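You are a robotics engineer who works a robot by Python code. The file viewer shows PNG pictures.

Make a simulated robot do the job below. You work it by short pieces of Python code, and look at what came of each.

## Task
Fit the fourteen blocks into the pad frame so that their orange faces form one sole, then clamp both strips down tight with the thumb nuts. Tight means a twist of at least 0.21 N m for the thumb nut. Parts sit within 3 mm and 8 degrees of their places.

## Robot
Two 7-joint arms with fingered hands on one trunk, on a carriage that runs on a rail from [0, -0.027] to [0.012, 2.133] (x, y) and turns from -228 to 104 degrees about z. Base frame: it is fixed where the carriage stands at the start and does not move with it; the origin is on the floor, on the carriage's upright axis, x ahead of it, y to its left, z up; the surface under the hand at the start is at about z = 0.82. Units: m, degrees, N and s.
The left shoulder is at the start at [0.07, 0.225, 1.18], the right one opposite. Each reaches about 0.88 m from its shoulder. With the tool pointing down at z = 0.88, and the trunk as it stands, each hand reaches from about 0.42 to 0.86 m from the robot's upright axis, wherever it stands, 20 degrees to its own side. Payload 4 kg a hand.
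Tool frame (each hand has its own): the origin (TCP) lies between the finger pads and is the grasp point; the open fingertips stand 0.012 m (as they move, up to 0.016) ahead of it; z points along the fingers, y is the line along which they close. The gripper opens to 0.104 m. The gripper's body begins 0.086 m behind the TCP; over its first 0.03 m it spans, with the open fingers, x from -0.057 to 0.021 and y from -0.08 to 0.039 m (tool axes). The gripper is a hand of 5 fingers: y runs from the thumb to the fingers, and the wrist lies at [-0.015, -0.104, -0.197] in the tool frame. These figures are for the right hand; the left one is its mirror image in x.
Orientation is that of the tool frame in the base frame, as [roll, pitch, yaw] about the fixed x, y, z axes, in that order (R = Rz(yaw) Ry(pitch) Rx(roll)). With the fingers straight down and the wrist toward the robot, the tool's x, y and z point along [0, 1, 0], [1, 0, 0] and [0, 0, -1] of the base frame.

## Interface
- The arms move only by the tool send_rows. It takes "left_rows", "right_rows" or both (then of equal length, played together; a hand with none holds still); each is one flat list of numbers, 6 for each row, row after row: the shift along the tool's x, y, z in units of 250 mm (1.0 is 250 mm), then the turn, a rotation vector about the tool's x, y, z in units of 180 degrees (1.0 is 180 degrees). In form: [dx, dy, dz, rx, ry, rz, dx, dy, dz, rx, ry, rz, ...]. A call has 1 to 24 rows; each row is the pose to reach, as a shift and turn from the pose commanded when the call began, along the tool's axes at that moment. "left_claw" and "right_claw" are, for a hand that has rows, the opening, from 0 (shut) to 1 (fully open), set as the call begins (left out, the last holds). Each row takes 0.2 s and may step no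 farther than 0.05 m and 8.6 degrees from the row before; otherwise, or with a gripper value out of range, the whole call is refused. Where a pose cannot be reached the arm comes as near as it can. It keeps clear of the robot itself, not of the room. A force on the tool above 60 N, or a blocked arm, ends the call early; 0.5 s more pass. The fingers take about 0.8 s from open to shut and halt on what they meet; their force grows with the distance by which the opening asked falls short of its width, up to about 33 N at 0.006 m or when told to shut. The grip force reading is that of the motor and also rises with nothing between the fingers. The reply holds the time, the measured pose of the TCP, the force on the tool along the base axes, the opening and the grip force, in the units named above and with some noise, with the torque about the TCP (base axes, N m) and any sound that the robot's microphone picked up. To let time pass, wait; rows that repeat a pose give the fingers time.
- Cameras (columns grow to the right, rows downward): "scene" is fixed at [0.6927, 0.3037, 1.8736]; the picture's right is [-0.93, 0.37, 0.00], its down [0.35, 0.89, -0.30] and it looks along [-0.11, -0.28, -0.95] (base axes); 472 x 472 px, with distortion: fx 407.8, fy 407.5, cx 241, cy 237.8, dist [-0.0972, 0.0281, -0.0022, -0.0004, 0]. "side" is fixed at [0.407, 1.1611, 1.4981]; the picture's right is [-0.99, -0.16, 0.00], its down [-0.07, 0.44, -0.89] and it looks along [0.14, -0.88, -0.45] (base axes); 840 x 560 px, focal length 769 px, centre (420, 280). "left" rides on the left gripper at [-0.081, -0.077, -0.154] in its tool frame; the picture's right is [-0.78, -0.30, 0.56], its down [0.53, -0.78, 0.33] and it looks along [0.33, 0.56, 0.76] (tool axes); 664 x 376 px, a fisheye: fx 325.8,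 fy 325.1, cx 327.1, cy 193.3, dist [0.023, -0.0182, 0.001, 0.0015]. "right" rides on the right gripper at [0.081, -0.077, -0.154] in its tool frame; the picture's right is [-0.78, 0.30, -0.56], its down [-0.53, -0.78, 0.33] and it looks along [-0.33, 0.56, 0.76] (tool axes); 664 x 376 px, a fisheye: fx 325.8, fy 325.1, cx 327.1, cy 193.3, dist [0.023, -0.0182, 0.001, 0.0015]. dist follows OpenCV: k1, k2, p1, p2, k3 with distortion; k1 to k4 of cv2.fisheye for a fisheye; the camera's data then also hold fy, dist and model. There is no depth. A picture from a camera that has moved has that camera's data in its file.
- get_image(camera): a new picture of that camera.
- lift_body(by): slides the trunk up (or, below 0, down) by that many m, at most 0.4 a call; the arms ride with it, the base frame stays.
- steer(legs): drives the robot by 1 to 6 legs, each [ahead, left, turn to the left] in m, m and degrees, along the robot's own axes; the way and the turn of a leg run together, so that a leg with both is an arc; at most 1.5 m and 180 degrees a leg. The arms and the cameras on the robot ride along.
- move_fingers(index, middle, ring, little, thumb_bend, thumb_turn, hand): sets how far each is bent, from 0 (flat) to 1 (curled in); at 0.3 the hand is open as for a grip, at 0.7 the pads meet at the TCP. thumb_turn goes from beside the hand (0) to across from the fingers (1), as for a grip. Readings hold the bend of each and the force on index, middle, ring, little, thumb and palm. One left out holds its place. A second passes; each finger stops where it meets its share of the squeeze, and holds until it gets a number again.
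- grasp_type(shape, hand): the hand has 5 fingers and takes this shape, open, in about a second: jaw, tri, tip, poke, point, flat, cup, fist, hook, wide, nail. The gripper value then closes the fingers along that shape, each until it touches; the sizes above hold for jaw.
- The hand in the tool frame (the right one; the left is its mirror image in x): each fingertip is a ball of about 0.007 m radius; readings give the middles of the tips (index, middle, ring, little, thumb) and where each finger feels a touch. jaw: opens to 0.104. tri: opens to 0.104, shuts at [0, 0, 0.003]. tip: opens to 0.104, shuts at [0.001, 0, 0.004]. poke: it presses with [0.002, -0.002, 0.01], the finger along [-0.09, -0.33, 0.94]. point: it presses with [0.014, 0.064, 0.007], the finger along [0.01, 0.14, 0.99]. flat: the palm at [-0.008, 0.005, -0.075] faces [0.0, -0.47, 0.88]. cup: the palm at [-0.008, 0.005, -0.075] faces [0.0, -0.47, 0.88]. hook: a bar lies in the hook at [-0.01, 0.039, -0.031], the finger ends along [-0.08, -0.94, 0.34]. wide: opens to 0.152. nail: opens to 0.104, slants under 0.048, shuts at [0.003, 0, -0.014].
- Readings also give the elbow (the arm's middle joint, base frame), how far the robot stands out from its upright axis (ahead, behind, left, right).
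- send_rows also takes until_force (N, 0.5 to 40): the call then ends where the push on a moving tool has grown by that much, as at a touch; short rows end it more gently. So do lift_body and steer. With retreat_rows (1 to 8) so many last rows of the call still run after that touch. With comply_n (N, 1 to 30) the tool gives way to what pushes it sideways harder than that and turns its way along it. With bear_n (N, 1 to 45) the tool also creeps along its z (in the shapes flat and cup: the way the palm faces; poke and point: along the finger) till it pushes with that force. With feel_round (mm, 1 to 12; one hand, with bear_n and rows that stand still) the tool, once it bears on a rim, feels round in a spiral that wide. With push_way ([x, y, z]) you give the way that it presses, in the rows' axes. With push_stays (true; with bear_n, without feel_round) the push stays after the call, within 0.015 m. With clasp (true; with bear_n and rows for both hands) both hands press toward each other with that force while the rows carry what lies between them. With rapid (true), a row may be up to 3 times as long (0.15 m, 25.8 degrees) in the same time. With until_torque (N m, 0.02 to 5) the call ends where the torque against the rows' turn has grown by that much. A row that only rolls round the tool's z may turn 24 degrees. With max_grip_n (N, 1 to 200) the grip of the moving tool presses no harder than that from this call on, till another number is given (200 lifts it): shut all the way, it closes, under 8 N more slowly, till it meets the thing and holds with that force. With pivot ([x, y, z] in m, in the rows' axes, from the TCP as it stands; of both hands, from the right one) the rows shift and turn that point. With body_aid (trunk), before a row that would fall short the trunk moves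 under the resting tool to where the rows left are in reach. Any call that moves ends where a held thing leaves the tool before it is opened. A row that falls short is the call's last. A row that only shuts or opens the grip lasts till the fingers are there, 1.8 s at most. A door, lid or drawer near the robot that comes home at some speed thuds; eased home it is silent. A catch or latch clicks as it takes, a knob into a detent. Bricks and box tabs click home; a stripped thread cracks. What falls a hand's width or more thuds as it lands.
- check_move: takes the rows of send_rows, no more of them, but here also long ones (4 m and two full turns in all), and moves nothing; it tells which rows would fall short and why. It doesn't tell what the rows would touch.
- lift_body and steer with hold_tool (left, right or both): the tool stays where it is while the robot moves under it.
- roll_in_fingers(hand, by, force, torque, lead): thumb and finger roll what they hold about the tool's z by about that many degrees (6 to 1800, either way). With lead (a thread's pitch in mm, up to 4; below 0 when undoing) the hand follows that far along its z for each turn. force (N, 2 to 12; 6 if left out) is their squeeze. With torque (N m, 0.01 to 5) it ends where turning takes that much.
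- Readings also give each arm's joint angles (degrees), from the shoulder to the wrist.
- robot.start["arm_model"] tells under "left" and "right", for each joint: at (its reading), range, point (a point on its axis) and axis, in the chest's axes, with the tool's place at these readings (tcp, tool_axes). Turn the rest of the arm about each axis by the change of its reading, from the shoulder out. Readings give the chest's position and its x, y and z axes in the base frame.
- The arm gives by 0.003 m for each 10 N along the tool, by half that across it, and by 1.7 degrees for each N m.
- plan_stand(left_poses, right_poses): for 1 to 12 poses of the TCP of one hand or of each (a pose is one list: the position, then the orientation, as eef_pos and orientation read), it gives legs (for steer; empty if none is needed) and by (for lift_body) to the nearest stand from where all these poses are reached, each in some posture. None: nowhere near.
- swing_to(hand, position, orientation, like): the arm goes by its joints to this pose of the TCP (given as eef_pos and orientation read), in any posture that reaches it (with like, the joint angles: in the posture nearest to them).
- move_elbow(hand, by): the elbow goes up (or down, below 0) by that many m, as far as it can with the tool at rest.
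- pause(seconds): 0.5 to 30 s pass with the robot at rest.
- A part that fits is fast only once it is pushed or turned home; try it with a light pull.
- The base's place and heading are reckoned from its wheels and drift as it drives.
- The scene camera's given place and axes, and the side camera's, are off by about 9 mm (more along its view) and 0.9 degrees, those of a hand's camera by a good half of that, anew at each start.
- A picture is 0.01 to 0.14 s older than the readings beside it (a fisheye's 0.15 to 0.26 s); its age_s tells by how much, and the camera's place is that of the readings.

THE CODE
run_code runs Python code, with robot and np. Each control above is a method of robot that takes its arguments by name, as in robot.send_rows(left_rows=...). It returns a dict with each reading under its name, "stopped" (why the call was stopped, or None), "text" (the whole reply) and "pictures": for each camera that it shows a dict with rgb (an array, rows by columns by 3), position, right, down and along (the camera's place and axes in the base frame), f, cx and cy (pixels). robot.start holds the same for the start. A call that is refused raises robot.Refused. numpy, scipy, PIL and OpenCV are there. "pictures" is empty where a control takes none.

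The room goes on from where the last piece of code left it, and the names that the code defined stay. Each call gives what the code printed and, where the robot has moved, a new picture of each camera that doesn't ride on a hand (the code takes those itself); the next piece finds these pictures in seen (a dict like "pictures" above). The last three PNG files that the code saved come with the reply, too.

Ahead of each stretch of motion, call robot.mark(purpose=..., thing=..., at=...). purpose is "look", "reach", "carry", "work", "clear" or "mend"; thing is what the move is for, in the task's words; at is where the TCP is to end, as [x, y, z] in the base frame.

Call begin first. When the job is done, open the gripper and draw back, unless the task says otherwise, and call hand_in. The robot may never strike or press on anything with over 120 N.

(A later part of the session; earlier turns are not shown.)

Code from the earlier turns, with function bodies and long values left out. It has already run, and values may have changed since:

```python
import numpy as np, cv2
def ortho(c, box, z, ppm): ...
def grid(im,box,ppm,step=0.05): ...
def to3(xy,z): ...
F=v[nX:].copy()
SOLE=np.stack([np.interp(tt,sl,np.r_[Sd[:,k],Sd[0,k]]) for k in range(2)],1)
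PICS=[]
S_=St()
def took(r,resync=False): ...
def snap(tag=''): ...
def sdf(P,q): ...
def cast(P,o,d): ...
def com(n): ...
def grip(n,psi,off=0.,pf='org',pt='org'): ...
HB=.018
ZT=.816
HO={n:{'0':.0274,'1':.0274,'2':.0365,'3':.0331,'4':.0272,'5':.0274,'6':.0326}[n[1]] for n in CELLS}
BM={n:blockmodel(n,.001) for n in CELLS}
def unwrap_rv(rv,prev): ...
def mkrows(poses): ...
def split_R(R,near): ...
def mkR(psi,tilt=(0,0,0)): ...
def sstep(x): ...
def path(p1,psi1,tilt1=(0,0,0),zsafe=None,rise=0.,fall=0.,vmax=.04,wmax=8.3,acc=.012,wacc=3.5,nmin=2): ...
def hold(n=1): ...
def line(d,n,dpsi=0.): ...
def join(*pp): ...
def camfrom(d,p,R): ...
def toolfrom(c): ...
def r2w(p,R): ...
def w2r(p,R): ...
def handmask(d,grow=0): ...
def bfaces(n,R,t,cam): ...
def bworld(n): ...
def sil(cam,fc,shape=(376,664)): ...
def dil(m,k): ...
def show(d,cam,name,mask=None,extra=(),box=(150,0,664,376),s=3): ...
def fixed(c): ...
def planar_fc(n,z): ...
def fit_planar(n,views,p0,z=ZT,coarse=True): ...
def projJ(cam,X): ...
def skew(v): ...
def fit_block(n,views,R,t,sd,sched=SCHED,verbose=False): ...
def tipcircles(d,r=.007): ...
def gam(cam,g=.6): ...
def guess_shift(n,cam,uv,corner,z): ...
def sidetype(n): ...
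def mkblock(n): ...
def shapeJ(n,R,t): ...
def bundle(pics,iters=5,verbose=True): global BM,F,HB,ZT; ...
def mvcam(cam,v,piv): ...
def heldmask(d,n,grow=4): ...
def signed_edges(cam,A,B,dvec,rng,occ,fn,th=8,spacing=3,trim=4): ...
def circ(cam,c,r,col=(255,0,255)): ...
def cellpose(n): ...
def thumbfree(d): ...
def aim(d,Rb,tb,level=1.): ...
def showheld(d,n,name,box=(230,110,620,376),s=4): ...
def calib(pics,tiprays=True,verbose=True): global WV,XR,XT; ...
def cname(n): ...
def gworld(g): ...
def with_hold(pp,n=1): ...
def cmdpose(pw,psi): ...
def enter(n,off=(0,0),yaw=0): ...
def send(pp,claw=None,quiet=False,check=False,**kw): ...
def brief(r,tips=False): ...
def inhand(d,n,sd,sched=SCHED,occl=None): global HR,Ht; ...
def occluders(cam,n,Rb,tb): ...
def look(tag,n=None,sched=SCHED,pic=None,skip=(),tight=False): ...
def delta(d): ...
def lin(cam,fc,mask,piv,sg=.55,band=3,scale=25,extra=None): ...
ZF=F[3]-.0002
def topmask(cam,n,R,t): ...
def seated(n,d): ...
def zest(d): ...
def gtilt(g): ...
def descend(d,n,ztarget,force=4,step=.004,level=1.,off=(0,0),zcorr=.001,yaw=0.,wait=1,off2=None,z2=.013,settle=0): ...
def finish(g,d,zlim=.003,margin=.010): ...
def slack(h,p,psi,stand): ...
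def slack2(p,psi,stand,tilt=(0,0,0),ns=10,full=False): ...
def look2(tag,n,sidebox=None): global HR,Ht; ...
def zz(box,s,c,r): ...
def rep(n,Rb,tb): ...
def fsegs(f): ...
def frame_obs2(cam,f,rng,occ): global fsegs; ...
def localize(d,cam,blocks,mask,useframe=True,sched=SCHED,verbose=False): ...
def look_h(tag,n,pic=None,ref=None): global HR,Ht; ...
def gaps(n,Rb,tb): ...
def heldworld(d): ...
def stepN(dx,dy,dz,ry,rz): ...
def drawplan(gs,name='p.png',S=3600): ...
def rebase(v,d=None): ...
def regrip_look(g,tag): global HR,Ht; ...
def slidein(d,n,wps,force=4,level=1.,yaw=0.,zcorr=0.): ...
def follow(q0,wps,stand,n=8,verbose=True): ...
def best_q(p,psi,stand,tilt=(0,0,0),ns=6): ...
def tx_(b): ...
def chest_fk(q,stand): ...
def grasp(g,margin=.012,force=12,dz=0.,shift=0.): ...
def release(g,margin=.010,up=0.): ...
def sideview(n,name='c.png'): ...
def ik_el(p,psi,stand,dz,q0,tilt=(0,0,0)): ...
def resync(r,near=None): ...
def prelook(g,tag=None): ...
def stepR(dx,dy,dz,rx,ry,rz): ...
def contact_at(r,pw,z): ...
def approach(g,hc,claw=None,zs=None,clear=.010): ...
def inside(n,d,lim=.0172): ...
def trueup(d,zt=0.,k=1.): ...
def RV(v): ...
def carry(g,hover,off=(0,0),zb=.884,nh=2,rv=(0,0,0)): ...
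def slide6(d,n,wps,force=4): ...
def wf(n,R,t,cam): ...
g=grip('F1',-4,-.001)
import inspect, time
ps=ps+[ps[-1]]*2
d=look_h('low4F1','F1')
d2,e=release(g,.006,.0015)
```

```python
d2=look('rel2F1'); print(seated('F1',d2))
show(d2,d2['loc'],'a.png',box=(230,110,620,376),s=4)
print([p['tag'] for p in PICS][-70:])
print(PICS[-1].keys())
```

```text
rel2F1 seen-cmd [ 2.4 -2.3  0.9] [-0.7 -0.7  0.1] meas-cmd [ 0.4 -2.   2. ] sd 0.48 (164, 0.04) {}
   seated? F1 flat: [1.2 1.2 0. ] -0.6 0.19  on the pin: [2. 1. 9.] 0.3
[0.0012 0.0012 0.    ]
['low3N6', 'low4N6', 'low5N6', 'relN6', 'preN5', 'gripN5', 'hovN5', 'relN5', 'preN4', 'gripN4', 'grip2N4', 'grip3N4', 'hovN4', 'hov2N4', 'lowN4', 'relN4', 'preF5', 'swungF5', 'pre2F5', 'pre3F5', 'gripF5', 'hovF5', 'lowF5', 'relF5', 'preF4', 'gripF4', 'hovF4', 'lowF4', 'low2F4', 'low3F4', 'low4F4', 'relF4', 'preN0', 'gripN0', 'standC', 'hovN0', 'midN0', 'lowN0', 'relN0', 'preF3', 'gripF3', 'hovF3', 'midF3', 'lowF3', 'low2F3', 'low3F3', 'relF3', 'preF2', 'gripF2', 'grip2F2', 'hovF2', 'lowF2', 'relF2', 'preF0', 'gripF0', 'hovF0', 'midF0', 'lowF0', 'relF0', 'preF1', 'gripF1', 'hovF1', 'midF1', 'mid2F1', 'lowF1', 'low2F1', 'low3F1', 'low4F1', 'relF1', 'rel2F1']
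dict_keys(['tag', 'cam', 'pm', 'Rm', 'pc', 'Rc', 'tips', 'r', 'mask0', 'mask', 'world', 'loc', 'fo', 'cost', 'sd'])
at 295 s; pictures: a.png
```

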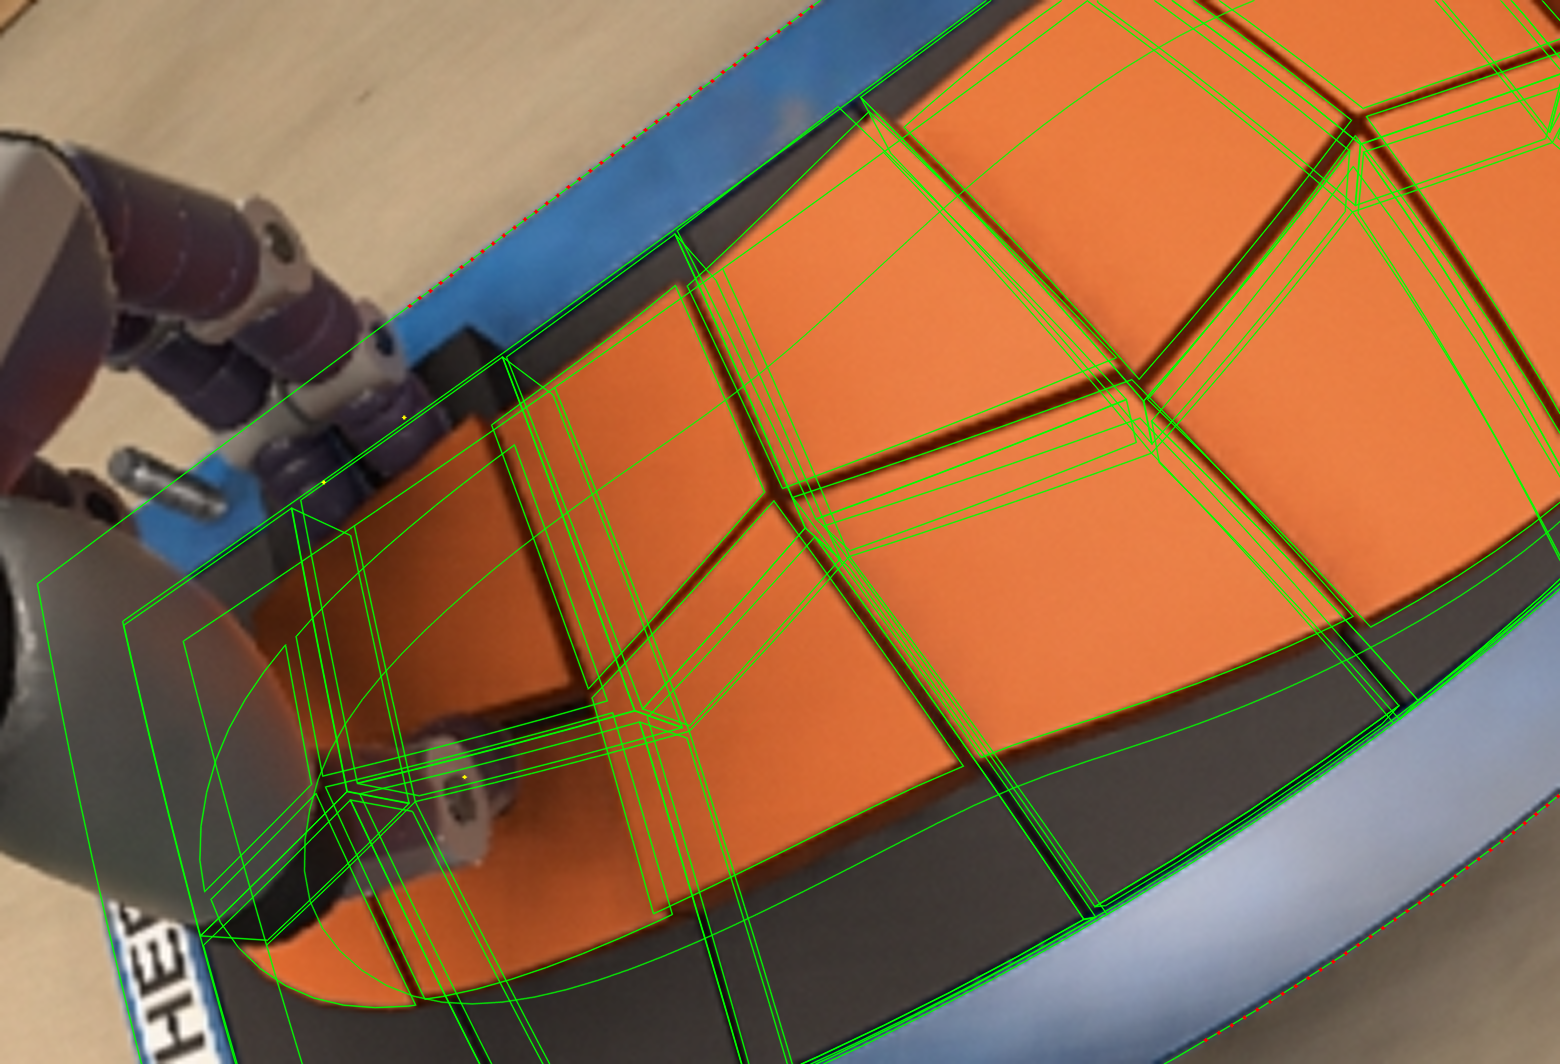

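```python
PT={p['tag']:p for p in PICS}
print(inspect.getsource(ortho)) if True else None
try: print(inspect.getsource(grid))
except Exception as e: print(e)
for t,p in PT.items():
    if 'loc' in p and t.startswith(('pre','grip','stand')):
        c=p['loc']
        uv=c.proj(np.array([[0.8728,0.3263,.8405],[0.8676,0.0764,.8405],[0.8535,-0.0426,.8405],[0.8531,-0.2922,.8405]]))
        print(t,np.round(p['pm'],3),np.round(uv).astype(int).tolist())
```

```text
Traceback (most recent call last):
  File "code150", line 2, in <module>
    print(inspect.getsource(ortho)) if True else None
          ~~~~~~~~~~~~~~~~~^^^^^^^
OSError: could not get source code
at 295 s; pictures: none, as the robot has not moved
```

```python
PT={p['tag']:p for p in PICS}
for t,p in PT.items():
    if 'loc' in p and t.startswith(('pre','grip','stand')):
        c=p['loc']
        uv=c.proj(np.array([[0.8728,0.3263,.8405],[0.8676,0.0764,.8405],[0.8535,-0.0426,.8405],[0.8531,-0.2922,.8405]]))
        print(t,np.round(p['pm'],3),np.round(uv).astype(int).tolist())
print([a for a in dir(PICS[-1]['loc']) if not a.startswith('_')])
```

```text
preN2 [0.654 0.103 0.89 ] [[183, 181], [329, 69], [431, 12], [601, -73]]
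preN2b [0.654 0.103 0.89 ] [[184, 181], [330, 69], [431, 12], [601, -74]]
preN2c [0.636 0.166 0.875] [[199, 149], [357, 21], [456, -34], [602, -104]]
preN2d [0.636 0.166 0.875] [[198, 149], [357, 21], [456, -34], [603, -104]]
gripN2 [0.632 0.183 0.851] [[190, 131], [355, -7], [455, -63], [600, -127]]
grip2N2 [0.632 0.183 0.85 ] [[190, 131], [355, -7], [456, -63], [601, -126]]
preN3 [0.779 0.098 0.877] [[176, 251], [361, 152], [510, 91], [712, -11]]
gripN3 [0.778 0.099 0.852] [[157, 244], [342, 133], [503, 63], [715, -37]]
preN1 [0.753 0.001 0.87 ] [[133, 327], [245, 218], [345, 139], [544, -31]]
gripN1 [0.751 0.001 0.85 ] [[118, 323], [227, 207], [329, 122], [537, -53]]
standB [ 0.494 -0.069  0.906] [[912, 209], [793, 475], [656, 582], [385, 664]]
preF6 [ 0.771 -0.102  0.876] [[261, -8], [334, 52], [397, 134], [629, 437]]
gripF6 [ 0.767 -0.102  0.842] [[249, -25], [317, 28], [381, 108], [647, 460]]
preN6 [ 0.483 -0.239  0.876] [[869, -9], [906, 173], [881, 311], [647, 628]]
gripN6 [ 0.484 -0.237  0.84 ] [[881, -38], [943, 145], [931, 299], [666, 672]]
preN5 [ 0.659 -0.1    0.874] [[114, 286], [189, 203], [251, 148], [429, -4]]
gripN5 [ 0.66  -0.101  0.849] [[100, 283], [170, 197], [232, 138], [417, -23]]
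preN4 [ 0.717 -0.372  0.871] [[115, 181], [151, 167], [178, 164], [304, 123]]
gripN4 [ 0.716 -0.372  0.848] [[106, 177], [140, 161], [165, 156], [286, 110]]
grip2N4 [ 0.715 -0.372  0.848] [[106, 177], [140, 161], [165, 156], [286, 110]]
grip3N4 [ 0.715 -0.372  0.848] [[106, 177], [140, 161], [165, 157], [287, 110]]
preF5 [0.656 0.001 0.871] [[123, 305], [211, 178], [281, 101], [427, -49]]
pre2F5 [0.654 0.002 0.87 ] [[122, 308], [210, 182], [280, 104], [425, -47]]
pre3F5 [0.654 0.002 0.87 ] [[122, 308], [210, 182], [280, 104], [425, -47]]
gripF5 [0.654 0.003 0.849] [[109, 304], [194, 172], [265, 91], [415, -63]]
preF4 [ 0.658 -0.249  0.873] [[86, 419], [124, 346], [158, 297], [273, 128]]
gripF4 [ 0.656 -0.248  0.842] [[70, 415], [104, 339], [136, 287], [252, 110]]
preN0 [ 0.765 -0.178  0.869] [[453, 749], [363, 608], [319, 489], [231, 207]]
gripN0 [ 0.76  -0.179  0.837] [[438, 781], [336, 633], [286, 508], [203, 200]]
standC [0.538 0.201 0.909] [[222, 110], [353, 0], [427, -44], [544, -107]]
preF3 [0.76  0.198 0.874] [[220, 215], [446, 65], [570, 5], [701, -68]]
gripF3 [0.756 0.198 0.853] [[203, 207], [435, 45], [566, -17], [701, -86]]
preF2 [0.693 0.306 0.882] [[231, 191], [352, 4], [406, -56], [465, -128]]
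gripF2 [0.694 0.302 0.86 ] [[213, 189], [339, -7], [395, -69], [458, -140]]
grip2F2 [0.694 0.3   0.855] [[210, 186], [337, -10], [394, -72], [457, -142]]
preF0 [0.542 0.249 0.87 ] [[158, 462], [126, 285], [128, 219], [132, 133]]
gripF0 [0.544 0.25  0.838] [[134, 465], [107, 280], [111, 211], [120, 125]]
preF1 [0.586 0.319 0.87 ] [[618, 1], [862, 233], [929, 381], [1022, 610]]
gripF1 [0.587 0.316 0.848] [[614, -22], [883, 216], [964, 377], [1065, 626]]
['R', 'adj', 'back', 'copy', 'cx', 'cy', 'd', 'fx', 'fy', 'img', 'model', 'pos', 'proj', 'ray']
at 295 s; pictures: none, as the robot has not moved
```

```python
import cv2
from PIL import Image
def orth(c,x0,x1,y0,y1,z,ppm,g=.7):
    # rows: x decreasing downward (far at top), cols: y decreasing to right
    W=int((y1-y0)*ppm); H=int((x1-x0)*ppm)
    ys=y1-(np.arange(W)+.5)/ppm; xs=x1-(np.arange(H)+.5)/ppm
    Y,X=np.meshgrid(ys,xs); P=np.stack([X.ravel(),Y.ravel(),np.full(X.size,z)],1)
    uv=c.proj(P).astype(np.float32)
    im=cv2.remap(np.ascontiguousarray(c.img).astype(np.uint8),uv[:,0].reshape(H,W),uv[:,1].reshape(H,W),cv2.INTER_CUBIC)
    return (255*(im/255.)**g).astype(np.uint8)
def ogrid(im,x0,x1,y0,y1,ppm,step=.01,lab=2,col=(0,255,0)):
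    im=im.copy()
    for k in range(int(np.ceil(x0/step)),int(np.floor(x1/step))+1):
        v=int(round((x1-k*step)*ppm)); cv2.line(im,(0,v),(12,v),col,1); cv2.line(im,(im.shape[1]-12,v),(im.shape[1],v),col,1)
        if k%lab==0: cv2.putText(im,'%.2f'%(k*step),(14,v+4),0,.4,col,1)
    for k in range(int(np.ceil(y0/step)),int(np.floor(y1/step))+1):
        u=int(round((y1-k*step)*ppm)); cv2.line(im,(u,0),(u,10),col,1)
        if k%lab==0: cv2.putText(im,'%.2f'%(k*step),(u-14,22),0,.4,col,1)
    return im
ims=[ogrid(orth(PT[t]['loc'],.81,.91,.03,.38,.8405,4000),.81,.91,.03,.38,4000) for t in ['preF3','preN3','preF2']]
Image.fromarray(np.vstack(ims)).save('a.png')
ims=[ogrid(orth(PT[t]['loc'],.81,.91,-.34,.01,.8405,4000),.81,.91,-.34,.01,4000) for t in ['preF6','preN4','preN1']]
Image.fromarray(np.vstack(ims)).save('b.png')
```

```text
at 295 s; pictures: a.png, b.png
```

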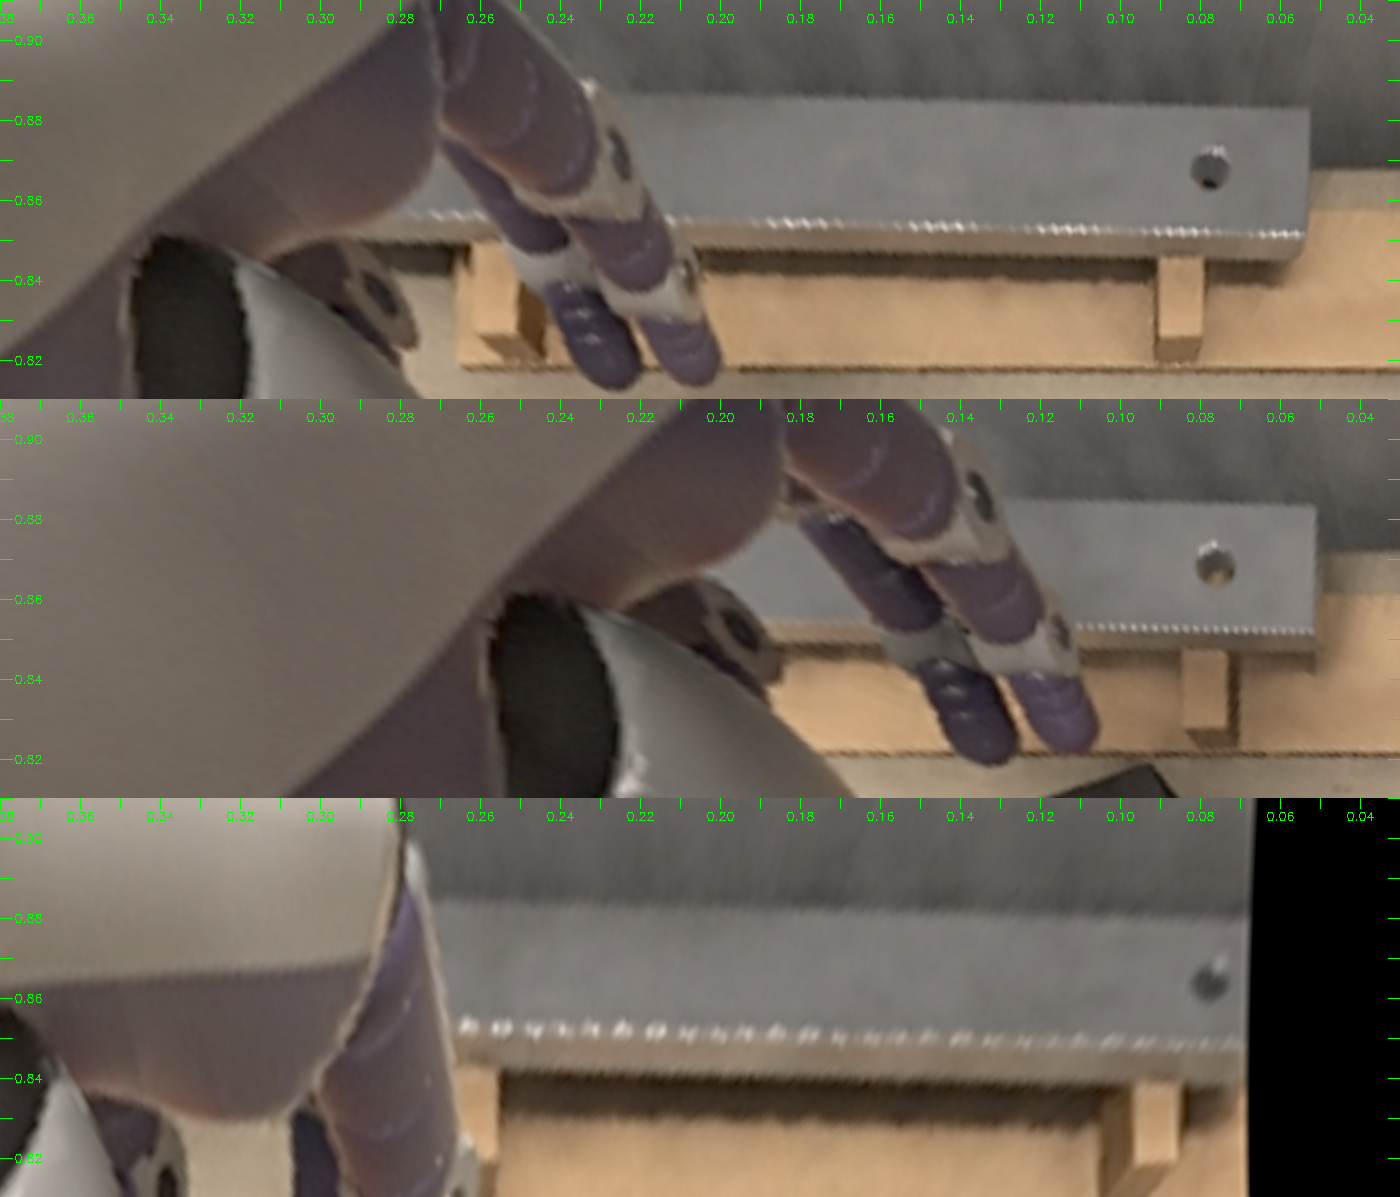

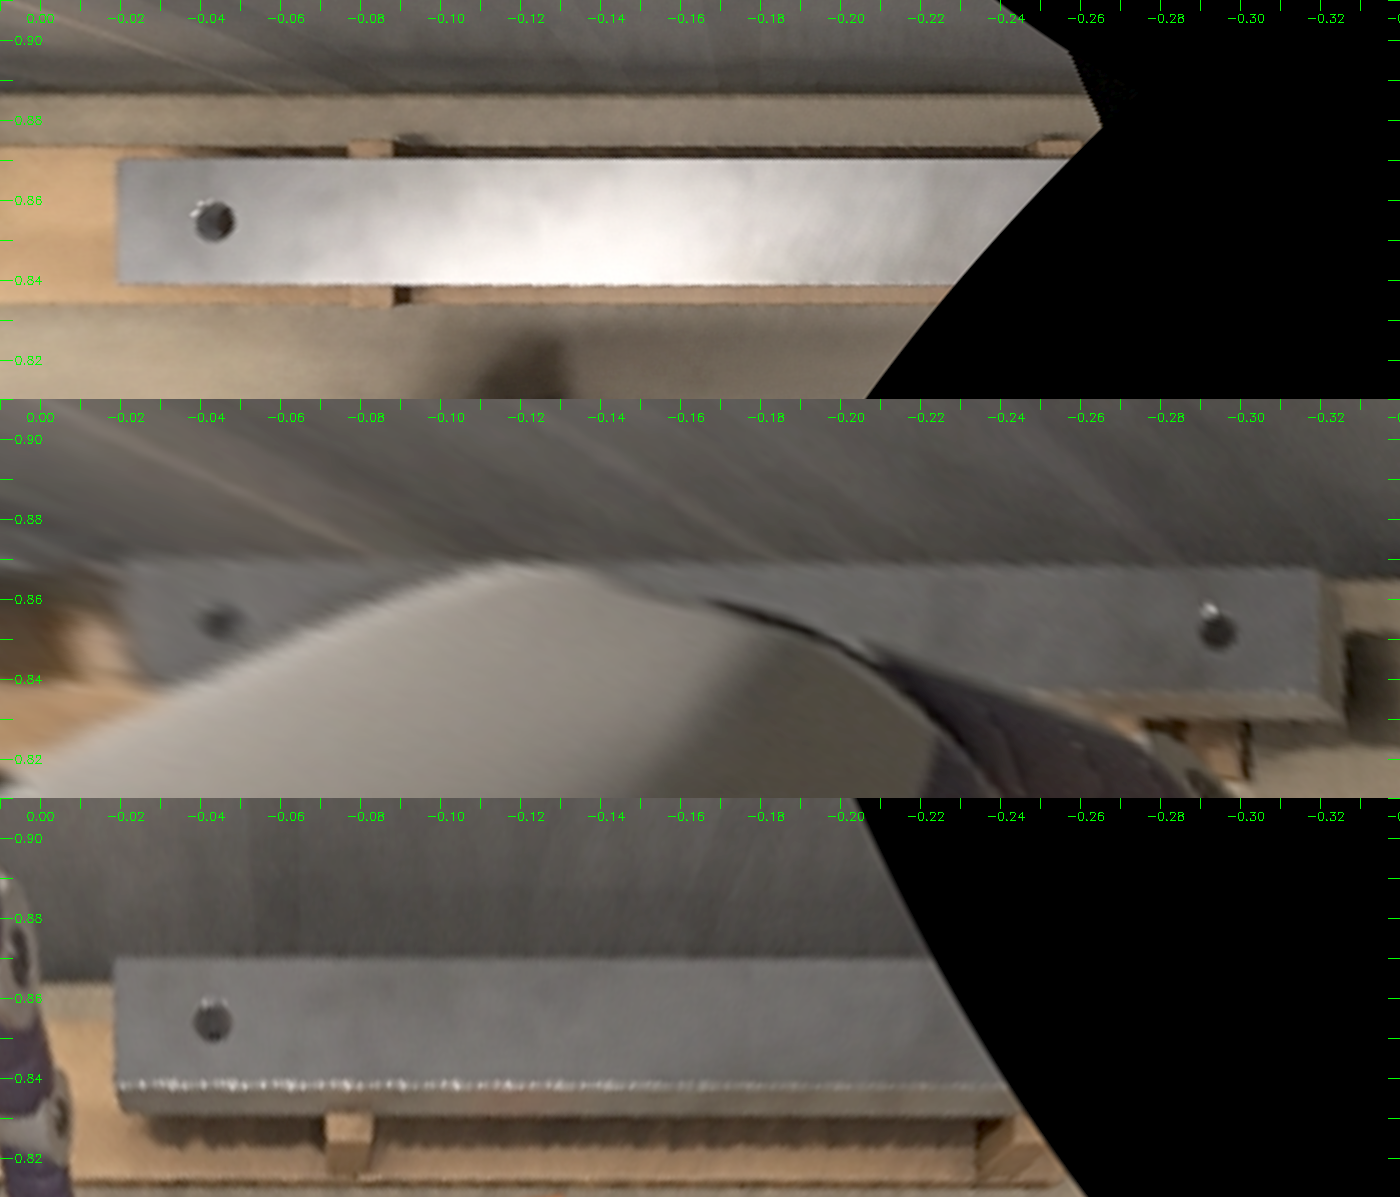

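```python
def xat(t,xo,y,z,z0=.8405):
    c=PT[t]['loc'].pos; return c[0]+(xo-c[0])*(c[2]-z)/(c[2]-z0)
def prof(t,y0,y1,x0=.80,x1=.91,z=.8405):
    im=orth(PT[t]['loc'],x0,x1,y0,y1,z,10000,1.).astype(float).mean(1)
    xs=x1-(np.arange(len(im))+.5)/10000
    gsm=cv2.GaussianBlur(im,(0,0),2.5); gr=np.linalg.norm(np.gradient(gsm,axis=0),axis=1)
    pk=[i for i in range(3,len(gr)-3) if gr[i]==gr[i-3:i+4].max() and gr[i]>.8]
    return [(round(float(xs[i]),4),round(float(gr[i]),1)) for i in pk]
for t,y0,y1 in [('preF6',-.015,.005),('preN1',-.012,.005),('preN3',.032,.047),('preF3',.032,.047),('preF6',-.22,-.2),('preN4',-.36,-.34),('preF6',-.075,-.055),('preN1',-.07,-.055),('preN1',-.14,-.12),('preN3',.055,.068),('preF3',.13,.15),('preF3',.055,.068)]:
    print(t,y0,np.round(PT[t]['loc'].pos,4),prof(t,y0,y1))
```

```text
preF6 -0.015 [ 0.8461 -0.1776  1.0326] [(0.8991, 0.9), (0.8962, 1.0), (0.8888, 1.5), (0.8862, 5.6), (0.8745, 1.6), (0.873, 4.8), (0.8345, 3.2)]
preN1 -0.012 [ 0.6593 -0.0661  1.021 ] [(0.8634, 3.8), (0.8419, 0.8), (0.8307, 1.1), (0.8206, 0.8), (0.8185, 1.1), (0.8145, 1.2), (0.8007, 1.1)]
preN3 0.032 [0.7196 0.0092 1.0327] [(0.8716, 3.4), (0.8609, 2.0), (0.8235, 1.1), (0.8217, 9.9), (0.8203, 6.5), (0.8115, 0.9)]
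preF3 0.032 [0.6896 0.1141 1.0282] [(0.8674, 5.6), (0.8573, 2.2), (0.8199, 1.5), (0.8182, 11.3), (0.8164, 6.1), (0.8122, 1.1)]
preF6 -0.22 [ 0.8461 -0.1776  1.0326] [(0.8889, 1.1), (0.8864, 6.2), (0.8851, 3.9), (0.8735, 10.4), (0.8715, 1.6), (0.8703, 23.7), (0.869, 1.0), (0.8399, 1.0), (0.8388, 10.4), (0.8377, 1.4), (0.8344, 4.6), (0.8334, 1.0), (0.8272, 0.9)]
preN4 -0.36 [ 0.6873 -0.483   1.0195] [(0.8643, 4.1), (0.8215, 0.9)]
preF6 -0.075 [ 0.8461 -0.1776  1.0326] [(0.8858, 3.9), (0.8735, 9.0), (0.8704, 14.4), (0.8407, 1.2), (0.839, 11.6)]
preN1 -0.07 [ 0.6593 -0.0661  1.021 ] [(0.87, 3.2), (0.8393, 5.4), (0.8373, 7.5), (0.8307, 4.4), (0.8228, 4.2), (0.8165, 1.2), (0.8145, 5.3), (0.8124, 4.2)]
preN1 -0.14 [ 0.6593 -0.0661  1.021 ] [(0.8699, 2.6), (0.8391, 4.8), (0.8373, 5.2), (0.8306, 4.5), (0.8226, 4.2), (0.8165, 1.4), (0.8145, 6.6), (0.8124, 3.9), (0.8091, 1.3)]
preN3 0.055 [0.7196 0.0092 1.0327] [(0.8835, 3.7), (0.8531, 1.8), (0.8515, 6.5), (0.8468, 2.3), (0.8451, 1.0), (0.8414, 1.6), (0.8236, 0.9), (0.8218, 6.0), (0.8203, 4.4)]
preF3 0.13 [0.6896 0.1141 1.0282] [(0.8848, 3.5), (0.8543, 5.7), (0.8525, 7.0), (0.8467, 4.5), (0.8445, 0.8), (0.8401, 5.5), (0.8363, 0.9), (0.8185, 9.2), (0.8165, 6.1)]
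preF3 0.055 [0.6896 0.1141 1.0282] [(0.8831, 3.5), (0.8522, 9.2), (0.8508, 8.9), (0.8452, 3.7), (0.8382, 4.1), (0.8202, 1.3), (0.8181, 11.8), (0.8165, 7.7), (0.8112, 0.8), (0.8079, 1.2)]
at 295 s; pictures: none, as the robot has not moved
```

```python
def tr2(obs):
    A=[];b=[]
    for t,xo in obs:
        c=PT[t]['loc'].pos; s=(xo-c[0])/(c[2]-.8405); A.append([1,s]); b.append(c[0]+s*c[2])
    return np.round(np.linalg.lstsq(np.array(A),np.array(b),rcond=None)[0],4)
print('table edge',[round(xat(t,x,0,.8153),4) for t,x in [('preF6',.8862),('preN1',.8634),('preN3',.8716),('preF3',.8674),('preN4',.8643)]],tr2([('preF6',.8862),('preN1',.8634),('preN3',.8716),('preF3',.8674),('preN4',.8643)]))
print('strip2 far top',tr2([('preF6',.8704),('preN1',.8700)]),'near top',tr2([('preF6',.839),('preN1',.8383)]),'near bottom',tr2([('preF6',.839),('preN1',.8307)]))
print('rack near top',tr2([('preF6',.8345),('preN1',.8165),('preN3',.8217),('preF3',.8182)]))
print('strip1 far top',tr2([('preN3',.8835),('preF3',.8831)]),'near top',tr2([('preN3',.8520),('preF3',.8515)]))
for t,xt,xb in [('preN3',.8520,.8468),('preF3',.8515,.8452),('preN1',.8383,.8307)]:
    c=PT[t]['loc'].pos; print('thick',(c[2]-.8405)*((xt-c[0])/(xb-c[0])-1))
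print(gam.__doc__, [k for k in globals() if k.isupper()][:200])
```

```text
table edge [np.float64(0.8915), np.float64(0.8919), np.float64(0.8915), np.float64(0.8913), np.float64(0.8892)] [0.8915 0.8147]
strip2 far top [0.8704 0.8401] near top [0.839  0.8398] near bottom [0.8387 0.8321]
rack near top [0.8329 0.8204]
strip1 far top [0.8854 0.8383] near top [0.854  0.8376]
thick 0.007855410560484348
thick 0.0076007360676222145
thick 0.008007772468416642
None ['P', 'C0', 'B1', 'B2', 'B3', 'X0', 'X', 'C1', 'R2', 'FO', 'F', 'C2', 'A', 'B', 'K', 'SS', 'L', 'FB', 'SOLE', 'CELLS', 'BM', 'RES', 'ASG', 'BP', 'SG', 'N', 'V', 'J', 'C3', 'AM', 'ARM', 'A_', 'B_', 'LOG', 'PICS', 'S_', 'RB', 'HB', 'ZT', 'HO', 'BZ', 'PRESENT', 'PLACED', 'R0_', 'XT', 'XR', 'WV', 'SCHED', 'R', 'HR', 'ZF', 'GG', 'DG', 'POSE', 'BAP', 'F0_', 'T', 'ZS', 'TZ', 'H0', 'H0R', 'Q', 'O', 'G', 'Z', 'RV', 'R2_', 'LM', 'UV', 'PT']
at 295 s; pictures: none, as the robot has not moved
```

```python
def wallim(t,x,y0,y1,z0,z1,ppm=2000):
    c=PT[t]['loc']; W=int((y1-y0)*ppm); H=int((z1-z0)*ppm)
    ys=y1-(np.arange(W)+.5)/ppm; zs=z1-(np.arange(H)+.5)/ppm
    Y,Z_=np.meshgrid(ys,zs); P_=np.stack([np.full(Y.size,x),Y.ravel(),Z_.ravel()],1)
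    uv=c.proj(P_).astype(np.float32)
    return cv2.remap(np.ascontiguousarray(c.img).astype(np.float32),uv[:,0].reshape(H,W),uv[:,1].reshape(H,W),cv2.INTER_LINEAR)
ims=[wallim(t,.897,-.3,.25,.81,.93) for t in ['preF6','preN1','preN3','preF3','preN5','preF5']]
Image.fromarray(np.clip(np.vstack(ims)*2.2,0,255).astype(np.uint8)).save('a.png')
```

```text
at 295 s; pictures: a.png
```

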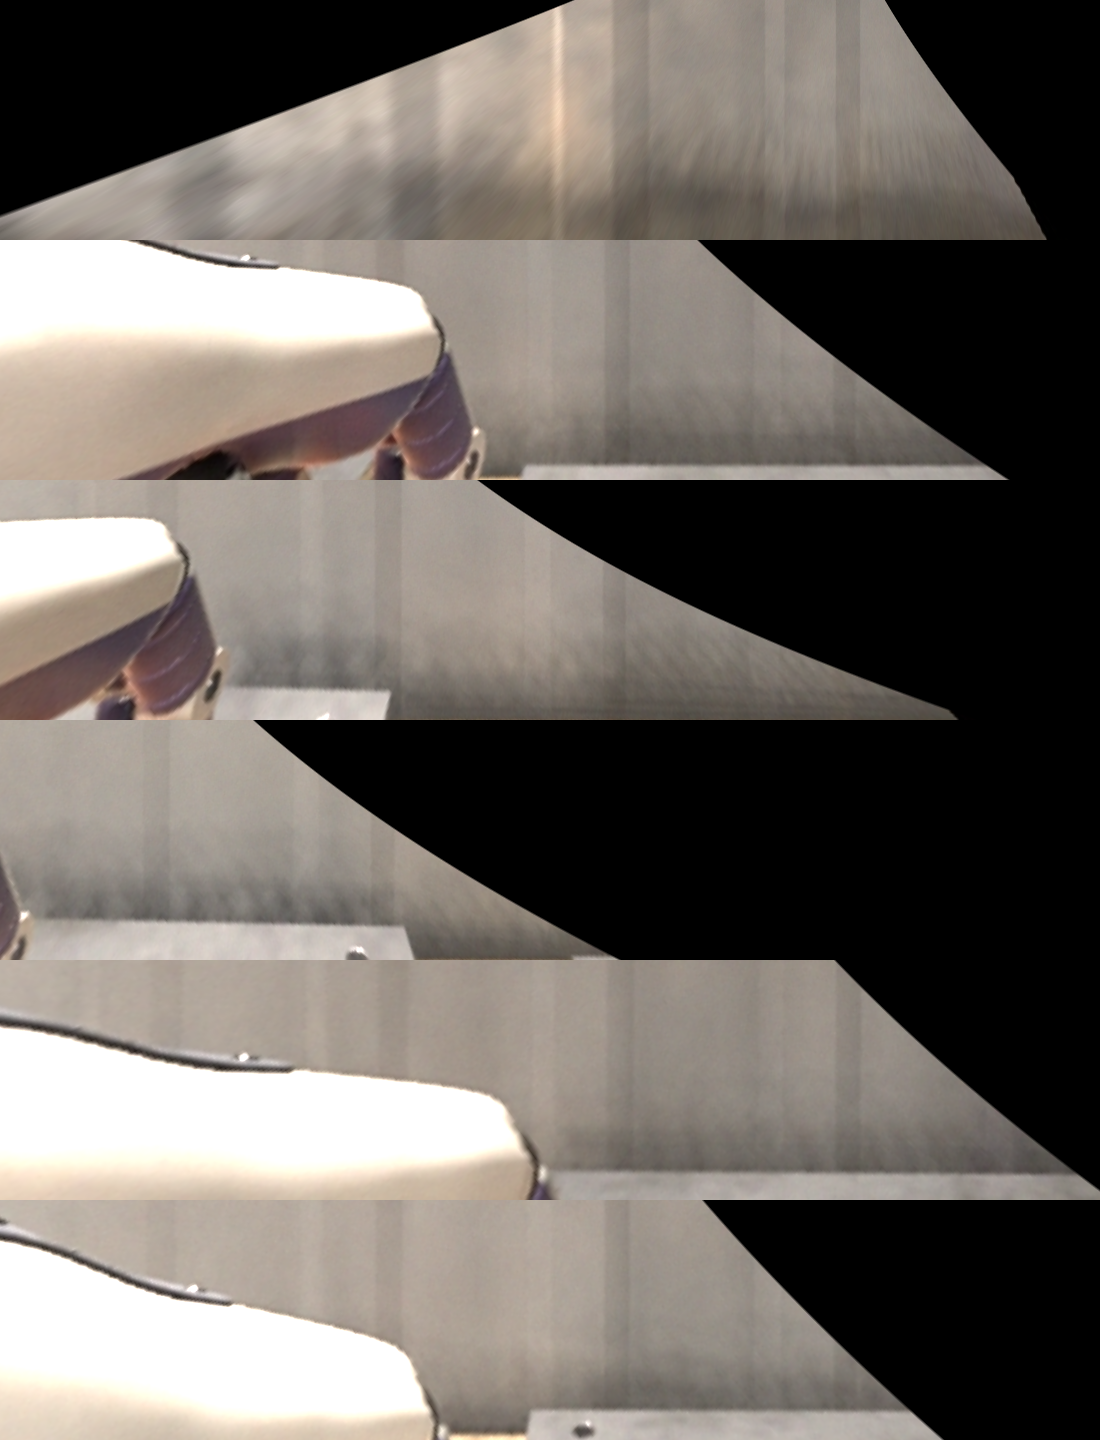

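```python
sc=fixed('side')
d=PICS[-1]
pw,Rw=toolfrom(d['loc'])
print(pw,Rw.round(3),S_.r['left_fingertips'],S_.r['left_bend'])
def toolgrid(cam,pw,Rw,xt,y0,y1,z0,z1,ppm=6000,g=.6):
    W=int((y1-y0)*ppm); H=int((z1-z0)*ppm)
    ys=y1-(np.arange(W)+.5)/ppm; zs=z0+(np.arange(H)+.5)/ppm
    Y,Z_=np.meshgrid(ys,zs); P_=np.stack([np.full(Y.size,xt),Y.ravel(),Z_.ravel()],1)@Rw.T+pw
    uv=cam.proj(P_).astype(np.float32)
    im=cv2.remap(np.ascontiguousarray(cam.img).astype(np.uint8),uv[:,0].reshape(H,W),uv[:,1].reshape(H,W),cv2.INTER_CUBIC)
    im=(255*(im/255.)**g).astype(np.uint8)
    for k in range(int(round(y0*100)),int(round(y1*100))+1):
        u=int((y1-k/100)*ppm); im[::4,max(0,min(W-1,u))]=(0,255,0); cv2.putText(im,str(k*10),(u+2,12),0,.4,(255,255,0),1)
    for k in range(int(round(z0*100)),int(round(z1*100))+1):
        v=int((k/100-z0)*ppm); im[max(0,min(H-1,v)),::4]=(0,255,0); cv2.putText(im,str(k*10),(2,v-2),0,.4,(255,255,0),1)
    return im
a=toolgrid(sc,pw,Rw,.009,-.05,.08,-.11,.02); b=toolgrid(d['loc'],pw,Rw,-.011,-.05,.08,-.11,.02)
Image.fromarray(np.hstack([a,b])).save('a.png')
```

```text
[0.5266 0.0843 0.865 ] [[ 0.063  0.996  0.057]
 [ 0.998 -0.062 -0.017]
 [-0.013  0.058 -0.998]] [[-0.0083, 0.0301, 0.0044], [0.0092, 0.0278, 0.0041], [0.0244, -0.0046, -0.0652], [0.037, -0.0056, -0.0703], [0.001, -0.0277, 0.0025]] [0.52, 0.54, 1.0, 1.0, 0.56, 1.0]
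at 295 s; pictures: a.png
```

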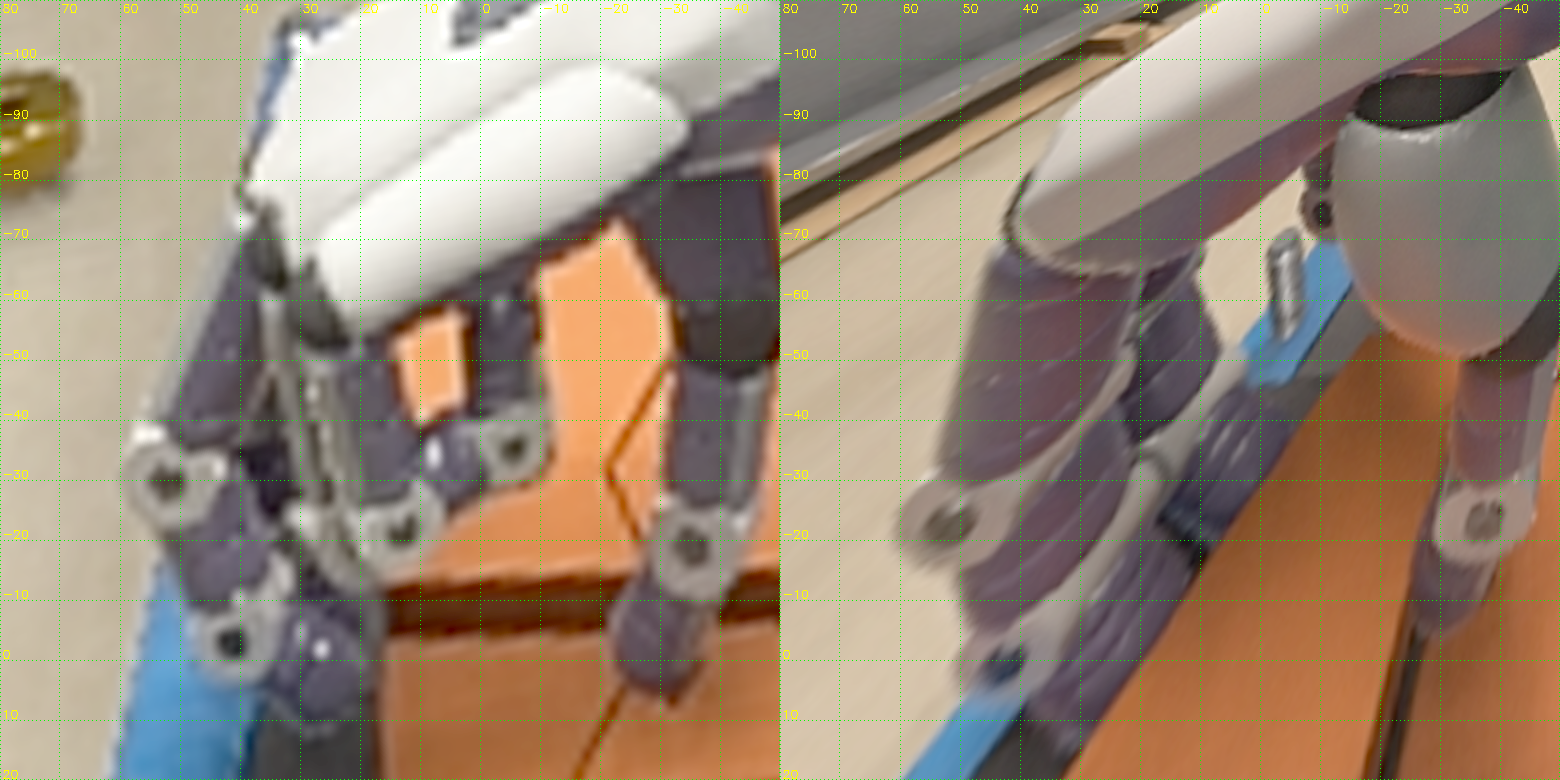

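```python
ST={'FH':np.array([0.5805,0.1276]),'FT':np.array([0.5802,-0.123]),'NT':np.array([0.432,-0.1231]),'NH':np.array([0.4327,0.1265])}
def facing(c,xy,z0=.835,z1=.875,hw=.012,ppm=6000,g=.7):
    v=xy-c.pos[:2]; v/=np.linalg.norm(v); u=np.array([v[1],-v[0]])
    W=int(2*hw*ppm); H=int((z1-z0)*ppm)
    s=-hw+(np.arange(W)+.5)/ppm; zs=z1-(np.arange(H)+.5)/ppm
    Sg,Z_=np.meshgrid(s,zs); P_=np.c_[xy[0]+u[0]*Sg.ravel(),xy[1]+u[1]*Sg.ravel(),Z_.ravel()]
    uv=c.proj(P_).astype(np.float32)
    im=cv2.remap(np.ascontiguousarray(c.img).astype(np.uint8),uv[:,0].reshape(H,W),uv[:,1].reshape(H,W),cv2.INTER_CUBIC)
    return (255*(im/255.)**g).astype(np.uint8),u
cand={}
for k,xy in ST.items():
    L_=[]
    for t,p in PT.items():
        if 'loc' not in p or not t.startswith(('hov','low','mid','rel')): continue
        c=p['loc']; uv=c.proj(np.array([[*xy,.842],[*xy,.867]]))
        if not ((uv[:,0]>10)&(uv[:,0]<654)&(uv[:,1]>10)&(uv[:,1]<366)).all(): continue
        m=p['mask']; 
        if any(m[int(v),int(u)] for u,v in uv): continue
        L_.append((np.linalg.norm(np.r_[xy,.85]-c.pos),t,np.degrees(np.arctan2(*(xy-c.pos[:2])[::-1])),np.linalg.norm(xy-c.pos[:2])))
    L_.sort(); cand[k]=L_
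    print(k,len(L_),[(t,round(dd,2),round(a),round(h,2)) for dd,t,a,h in L_ if t.startswith(('hov','rel'))])
```

```text
FH 20 [('relF0', np.float64(0.22), -34, np.float64(0.15)), ('hovF0', np.float64(0.23), -38, np.float64(0.14)), ('hovF1', np.float64(0.27), 45, np.float64(0.18)), ('relF2', np.float64(0.28), 59, np.float64(0.21)), ('hovF2', np.float64(0.3), 59, np.float64(0.21)), ('relF3', np.float64(0.3), 58, np.float64(0.24)), ('hovF3', np.float64(0.32), 58, np.float64(0.24))]
FT 10 [('relF6', np.float64(0.23), -23, np.float64(0.15)), ('hovF6', np.float64(0.23), -26, np.float64(0.15)), ('relN6', np.float64(0.26), -18, np.float64(0.2)), ('hovN6', np.float64(0.27), -17, np.float64(0.21))]
NT 19 [('relN5', np.float64(0.24), -142, np.float64(0.18)), ('relN4', np.float64(0.26), -126, np.float64(0.21)), ('hovN5', np.float64(0.26), -140, np.float64(0.18)), ('hov2N4', np.float64(0.29), -127, np.float64(0.21)), ('hovN4', np.float64(0.29), -127, np.float64(0.21)), ('relN3', np.float64(0.29), -126, np.float64(0.24)), ('relF4', np.float64(0.3), -139, np.float64(0.25)), ('hovN3', np.float64(0.31), -127, np.float64(0.24)), ('hovF4', np.float64(0.31), -136, np.float64(0.26)), ('relN2', np.float64(0.33), -113, np.float64(0.29)), ('hovN2', np.float64(0.35), -114, np.float64(0.29)), ('relN1', np.float64(0.36), -119, np.float64(0.33)), ('hovN1', np.float64(0.38), -118, np.float64(0.32))]
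NH 0 []
at 295 s; pictures: none, as the robot has not moved
```

```python
rowsim=[]
sel={}
for k,xy in ST.items():
    L_=[]
    for t,p in PT.items():
        if 'loc' not in p: continue
        c=p['loc']; uv=c.proj(np.array([[*xy,.842],[*xy,.867]]))
        if not ((uv[:,0]>6)&(uv[:,0]<658)&(uv[:,1]>6)&(uv[:,1]<370)).all(): continue
        im,u=facing(c,xy,ppm=3000)
        # blue next to the foot of the stud => visible
        a=im[-35:-5].astype(int); blue=((a[...,2]-a[...,0])>25).mean()
        if blue<.25: continue
        L_.append((np.linalg.norm(np.r_[xy,.85]-c.pos),t,np.degrees(np.arctan2(*(xy-c.pos[:2])[::-1]))))
    L_.sort(); out=[]
    for dd,t,a in L_:
        if all(abs(a-a2)>6 for _,_,a2 in out): out.append((dd,t,a))
    out=out[:10]; sel[k]=out; print(k,[(t,round(float(dd),2),round(a)) for dd,t,a in out])
    ims=[]
    for dd,t,a in out:
        im,u=facing(PT[t]['loc'],xy); im=im.copy(); im[::6,im.shape[1]//2]=(0,255,0)
        for z in (.8418,.867): im[int((.875-z)*6000),::6]=(0,255,0)
        cv2.putText(im,t,(2,12),0,.45,(255,255,0),1); ims.append(im)
    while len(ims)<10: ims.append(np.zeros((240,144,3),np.uint8))
    rowsim.append(np.hstack([cv2.resize(i,(144,240)) for i in ims]))
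Image.fromarray(np.vstack(rowsim)).save('a.png')
```

```text
FH [('grip2N2', 0.16, 57), ('lowF4', 0.18, 115), ('preN2c', 0.19, 72), ('hovN1', 0.2, -98), ('standC', 0.24, 2), ('standB', 0.25, 94), ('relN0', 0.25, 21), ('low4F1', 0.25, 40), ('gripF6', 0.43, 131)]
FT [('gripN6', 0.16, 97), ('gripF5', 0.17, -70), ('preN5', 0.18, 78), ('preN0', 0.21, -165), ('relF2', 0.22, -33), ('low3F3', 0.22, -19), ('relF5', 0.23, 7), ('low4F4', 0.23, -104), ('low2F1', 0.25, -43), ('start', 0.49, -64)]
NT [('relF6', 0.18, -95), ('lowF6', 0.18, -102), ('low5N6', 0.18, -61), ('low2N6', 0.18, -50), ('gripN6', 0.22, 156), ('relN5', 0.24, -142), ('hov2N4', 0.29, -127)]
NH [('relN0', 0.18, 65), ('lowF0', 0.18, -106), ('relN2', 0.2, -172), ('hovF0', 0.21, -113), ('relN4', 0.21, 146), ('standC', 0.22, 173), ('relN3', 0.22, 160), ('hovN5', 0.27, 135), ('preF0', 0.28, -100)]
at 295 s; pictures: a.png
```

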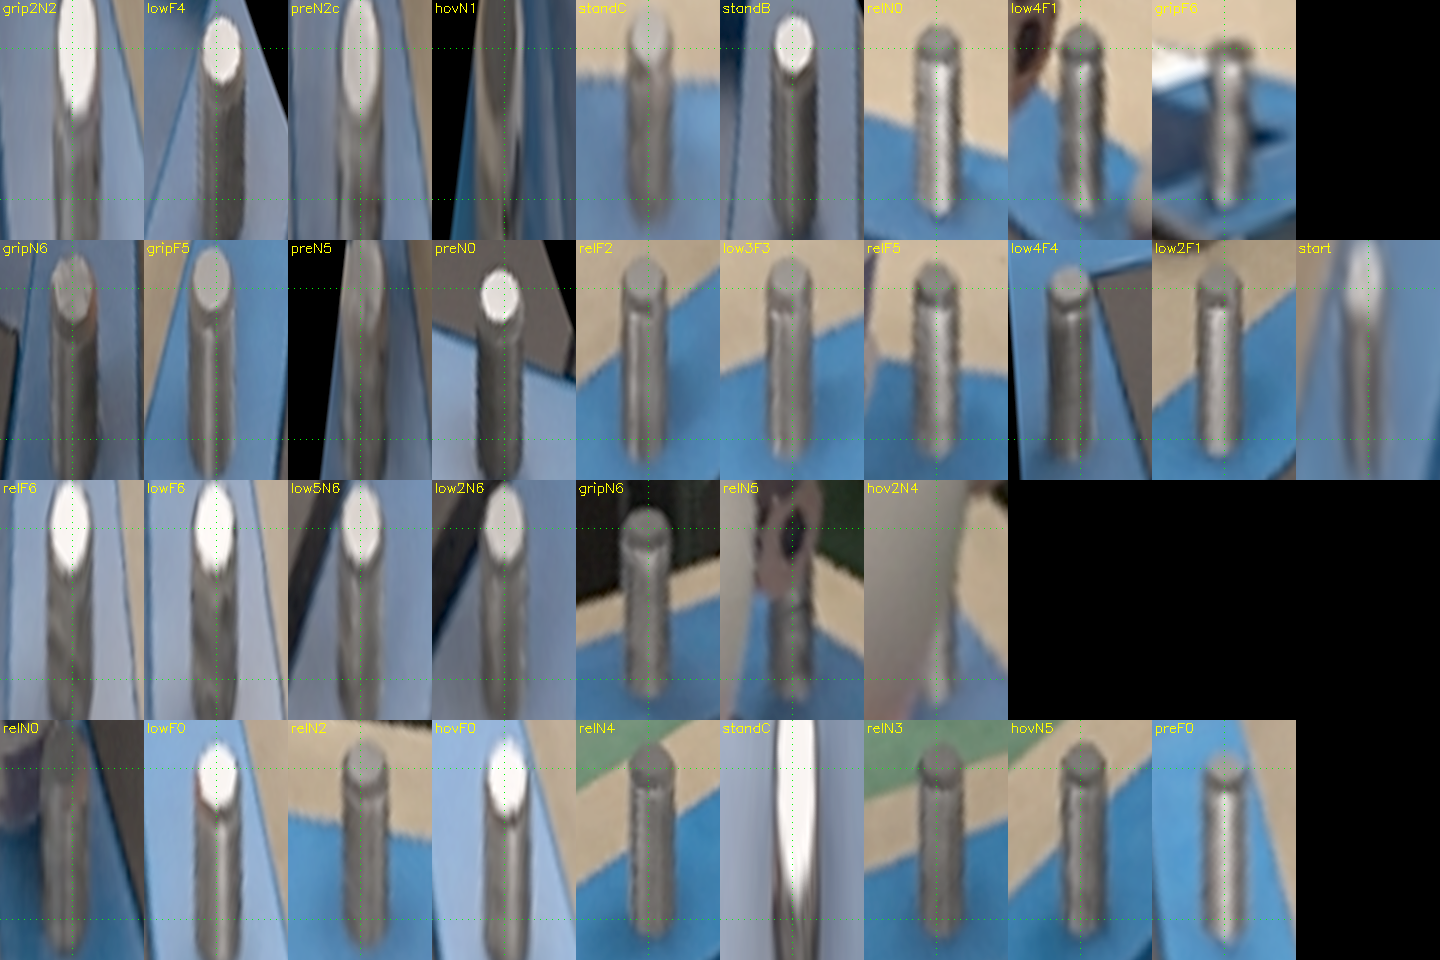

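```python
ST={'FH':np.array([0.5810,0.1274]),'FT':np.array([0.5809,-0.1229]),'NT':np.array([0.4323,-0.1230]),'NH':np.array([0.4324,0.1273])}
print(BM['F3'].keys())
for k,v in BM['F3'].items():
    print(k,np.shape(v), v if np.size(v)<5 else '')
print(HO, HB, ZF, ZT)
print(np.shape(SOLE))
```

```text
dict_keys(['name', 'c', 'base', 'org'])
name () F3
c (2,) [0.0308 0.0023]
base (4, 2) 
org (10, 2) 
{'F0': np.float64(0.02839393557160186), 'F1': np.float64(0.028210710288370282), 'F2': np.float64(0.036960844358719665), 'F3': np.float64(0.034177801750120466), 'F4': np.float64(0.02706772227000406), 'F5': np.float64(0.02845060383380513), 'F6': np.float64(0.032941781178728584), 'N0': np.float64(0.028047082623413506), 'N1': np.float64(0.028092886496357435), 'N2': np.float64(0.03733440352982389), 'N3': np.float64(0.033392305687911086), 'N4': np.float64(0.0272), 'N5': np.float64(0.02841840823269419), 'N6': np.float64(0.0326)} 0.01869102716871804 0.8235605892302823 0.8153040729781215
(110, 2)
at 295 s; pictures: none, as the robot has not moved
```

```python
ppm=4500; W=int(.36*ppm); H=int(.24*ppm)
im=np.full((H,W,3),255,np.uint8)
def pp_(xy): 
    xy=np.atleast_2d(xy); return np.c_[(.18-xy[:,1])*ppm,(.12-xy[:,0])*ppm].round().astype(np.int32)
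for n in BM:
    Rc,tc=cellpose(n)
    b=(to3(BM[n]['base'],0)@Rc.T+tc)[:,:2]-F[:2]; o=(to3(BM[n]['org'],0)@Rc.T+tc)[:,:2]-F[:2]
    cv2.polylines(im,[pp_(b)],True,(120,120,120),1); cv2.fillPoly(im,[pp_(o)],(255,170,90)); cv2.putText(im,'%s %.0f'%(n,(HO[n]-HB)*1000),tuple(int(v) for v in pp_(o.mean(0))[0]-[30,0]),0,.6,(0,0,0),1)
for s in (1,-1):
    cv2.polylines(im,[pp_(np.array([[s*.0583,-.149],[s*.0583,.149],[s*.0903,.149],[s*.0903,-.149]]))],True,(0,0,255),1)
for k,xy in ST.items():
    c=tuple(int(v) for v in pp_(xy-F[:2])[0]); cv2.circle(im,c,int(.015*ppm),(200,150,0),1); cv2.circle(im,c,int(.004*ppm),(0,0,0),1); cv2.circle(im,c,int(.033*ppm),(0,200,0),1)
for k in range(-17,18):
    u=int((.18-k/100)*ppm); im[::6,u]=(0,150,0); cv2.putText(im,str(k*10),(u+2,12),0,.4,(0,100,0),1)
for k in range(-11,12):
    v=int((.12-k/100)*ppm); im[v,::6]=(0,150,0); cv2.putText(im,str(k*10),(2,v-2),0,.4,(0,100,0),1)
Image.fromarray(im).save('a.png')
pr=robot.get_image(camera='right'); Image.fromarray(pr['pictures']['right']['rgb']).resize((1328,752)).save('b.png')
```

```text
at 295 s; pictures: a.png, b.png
```

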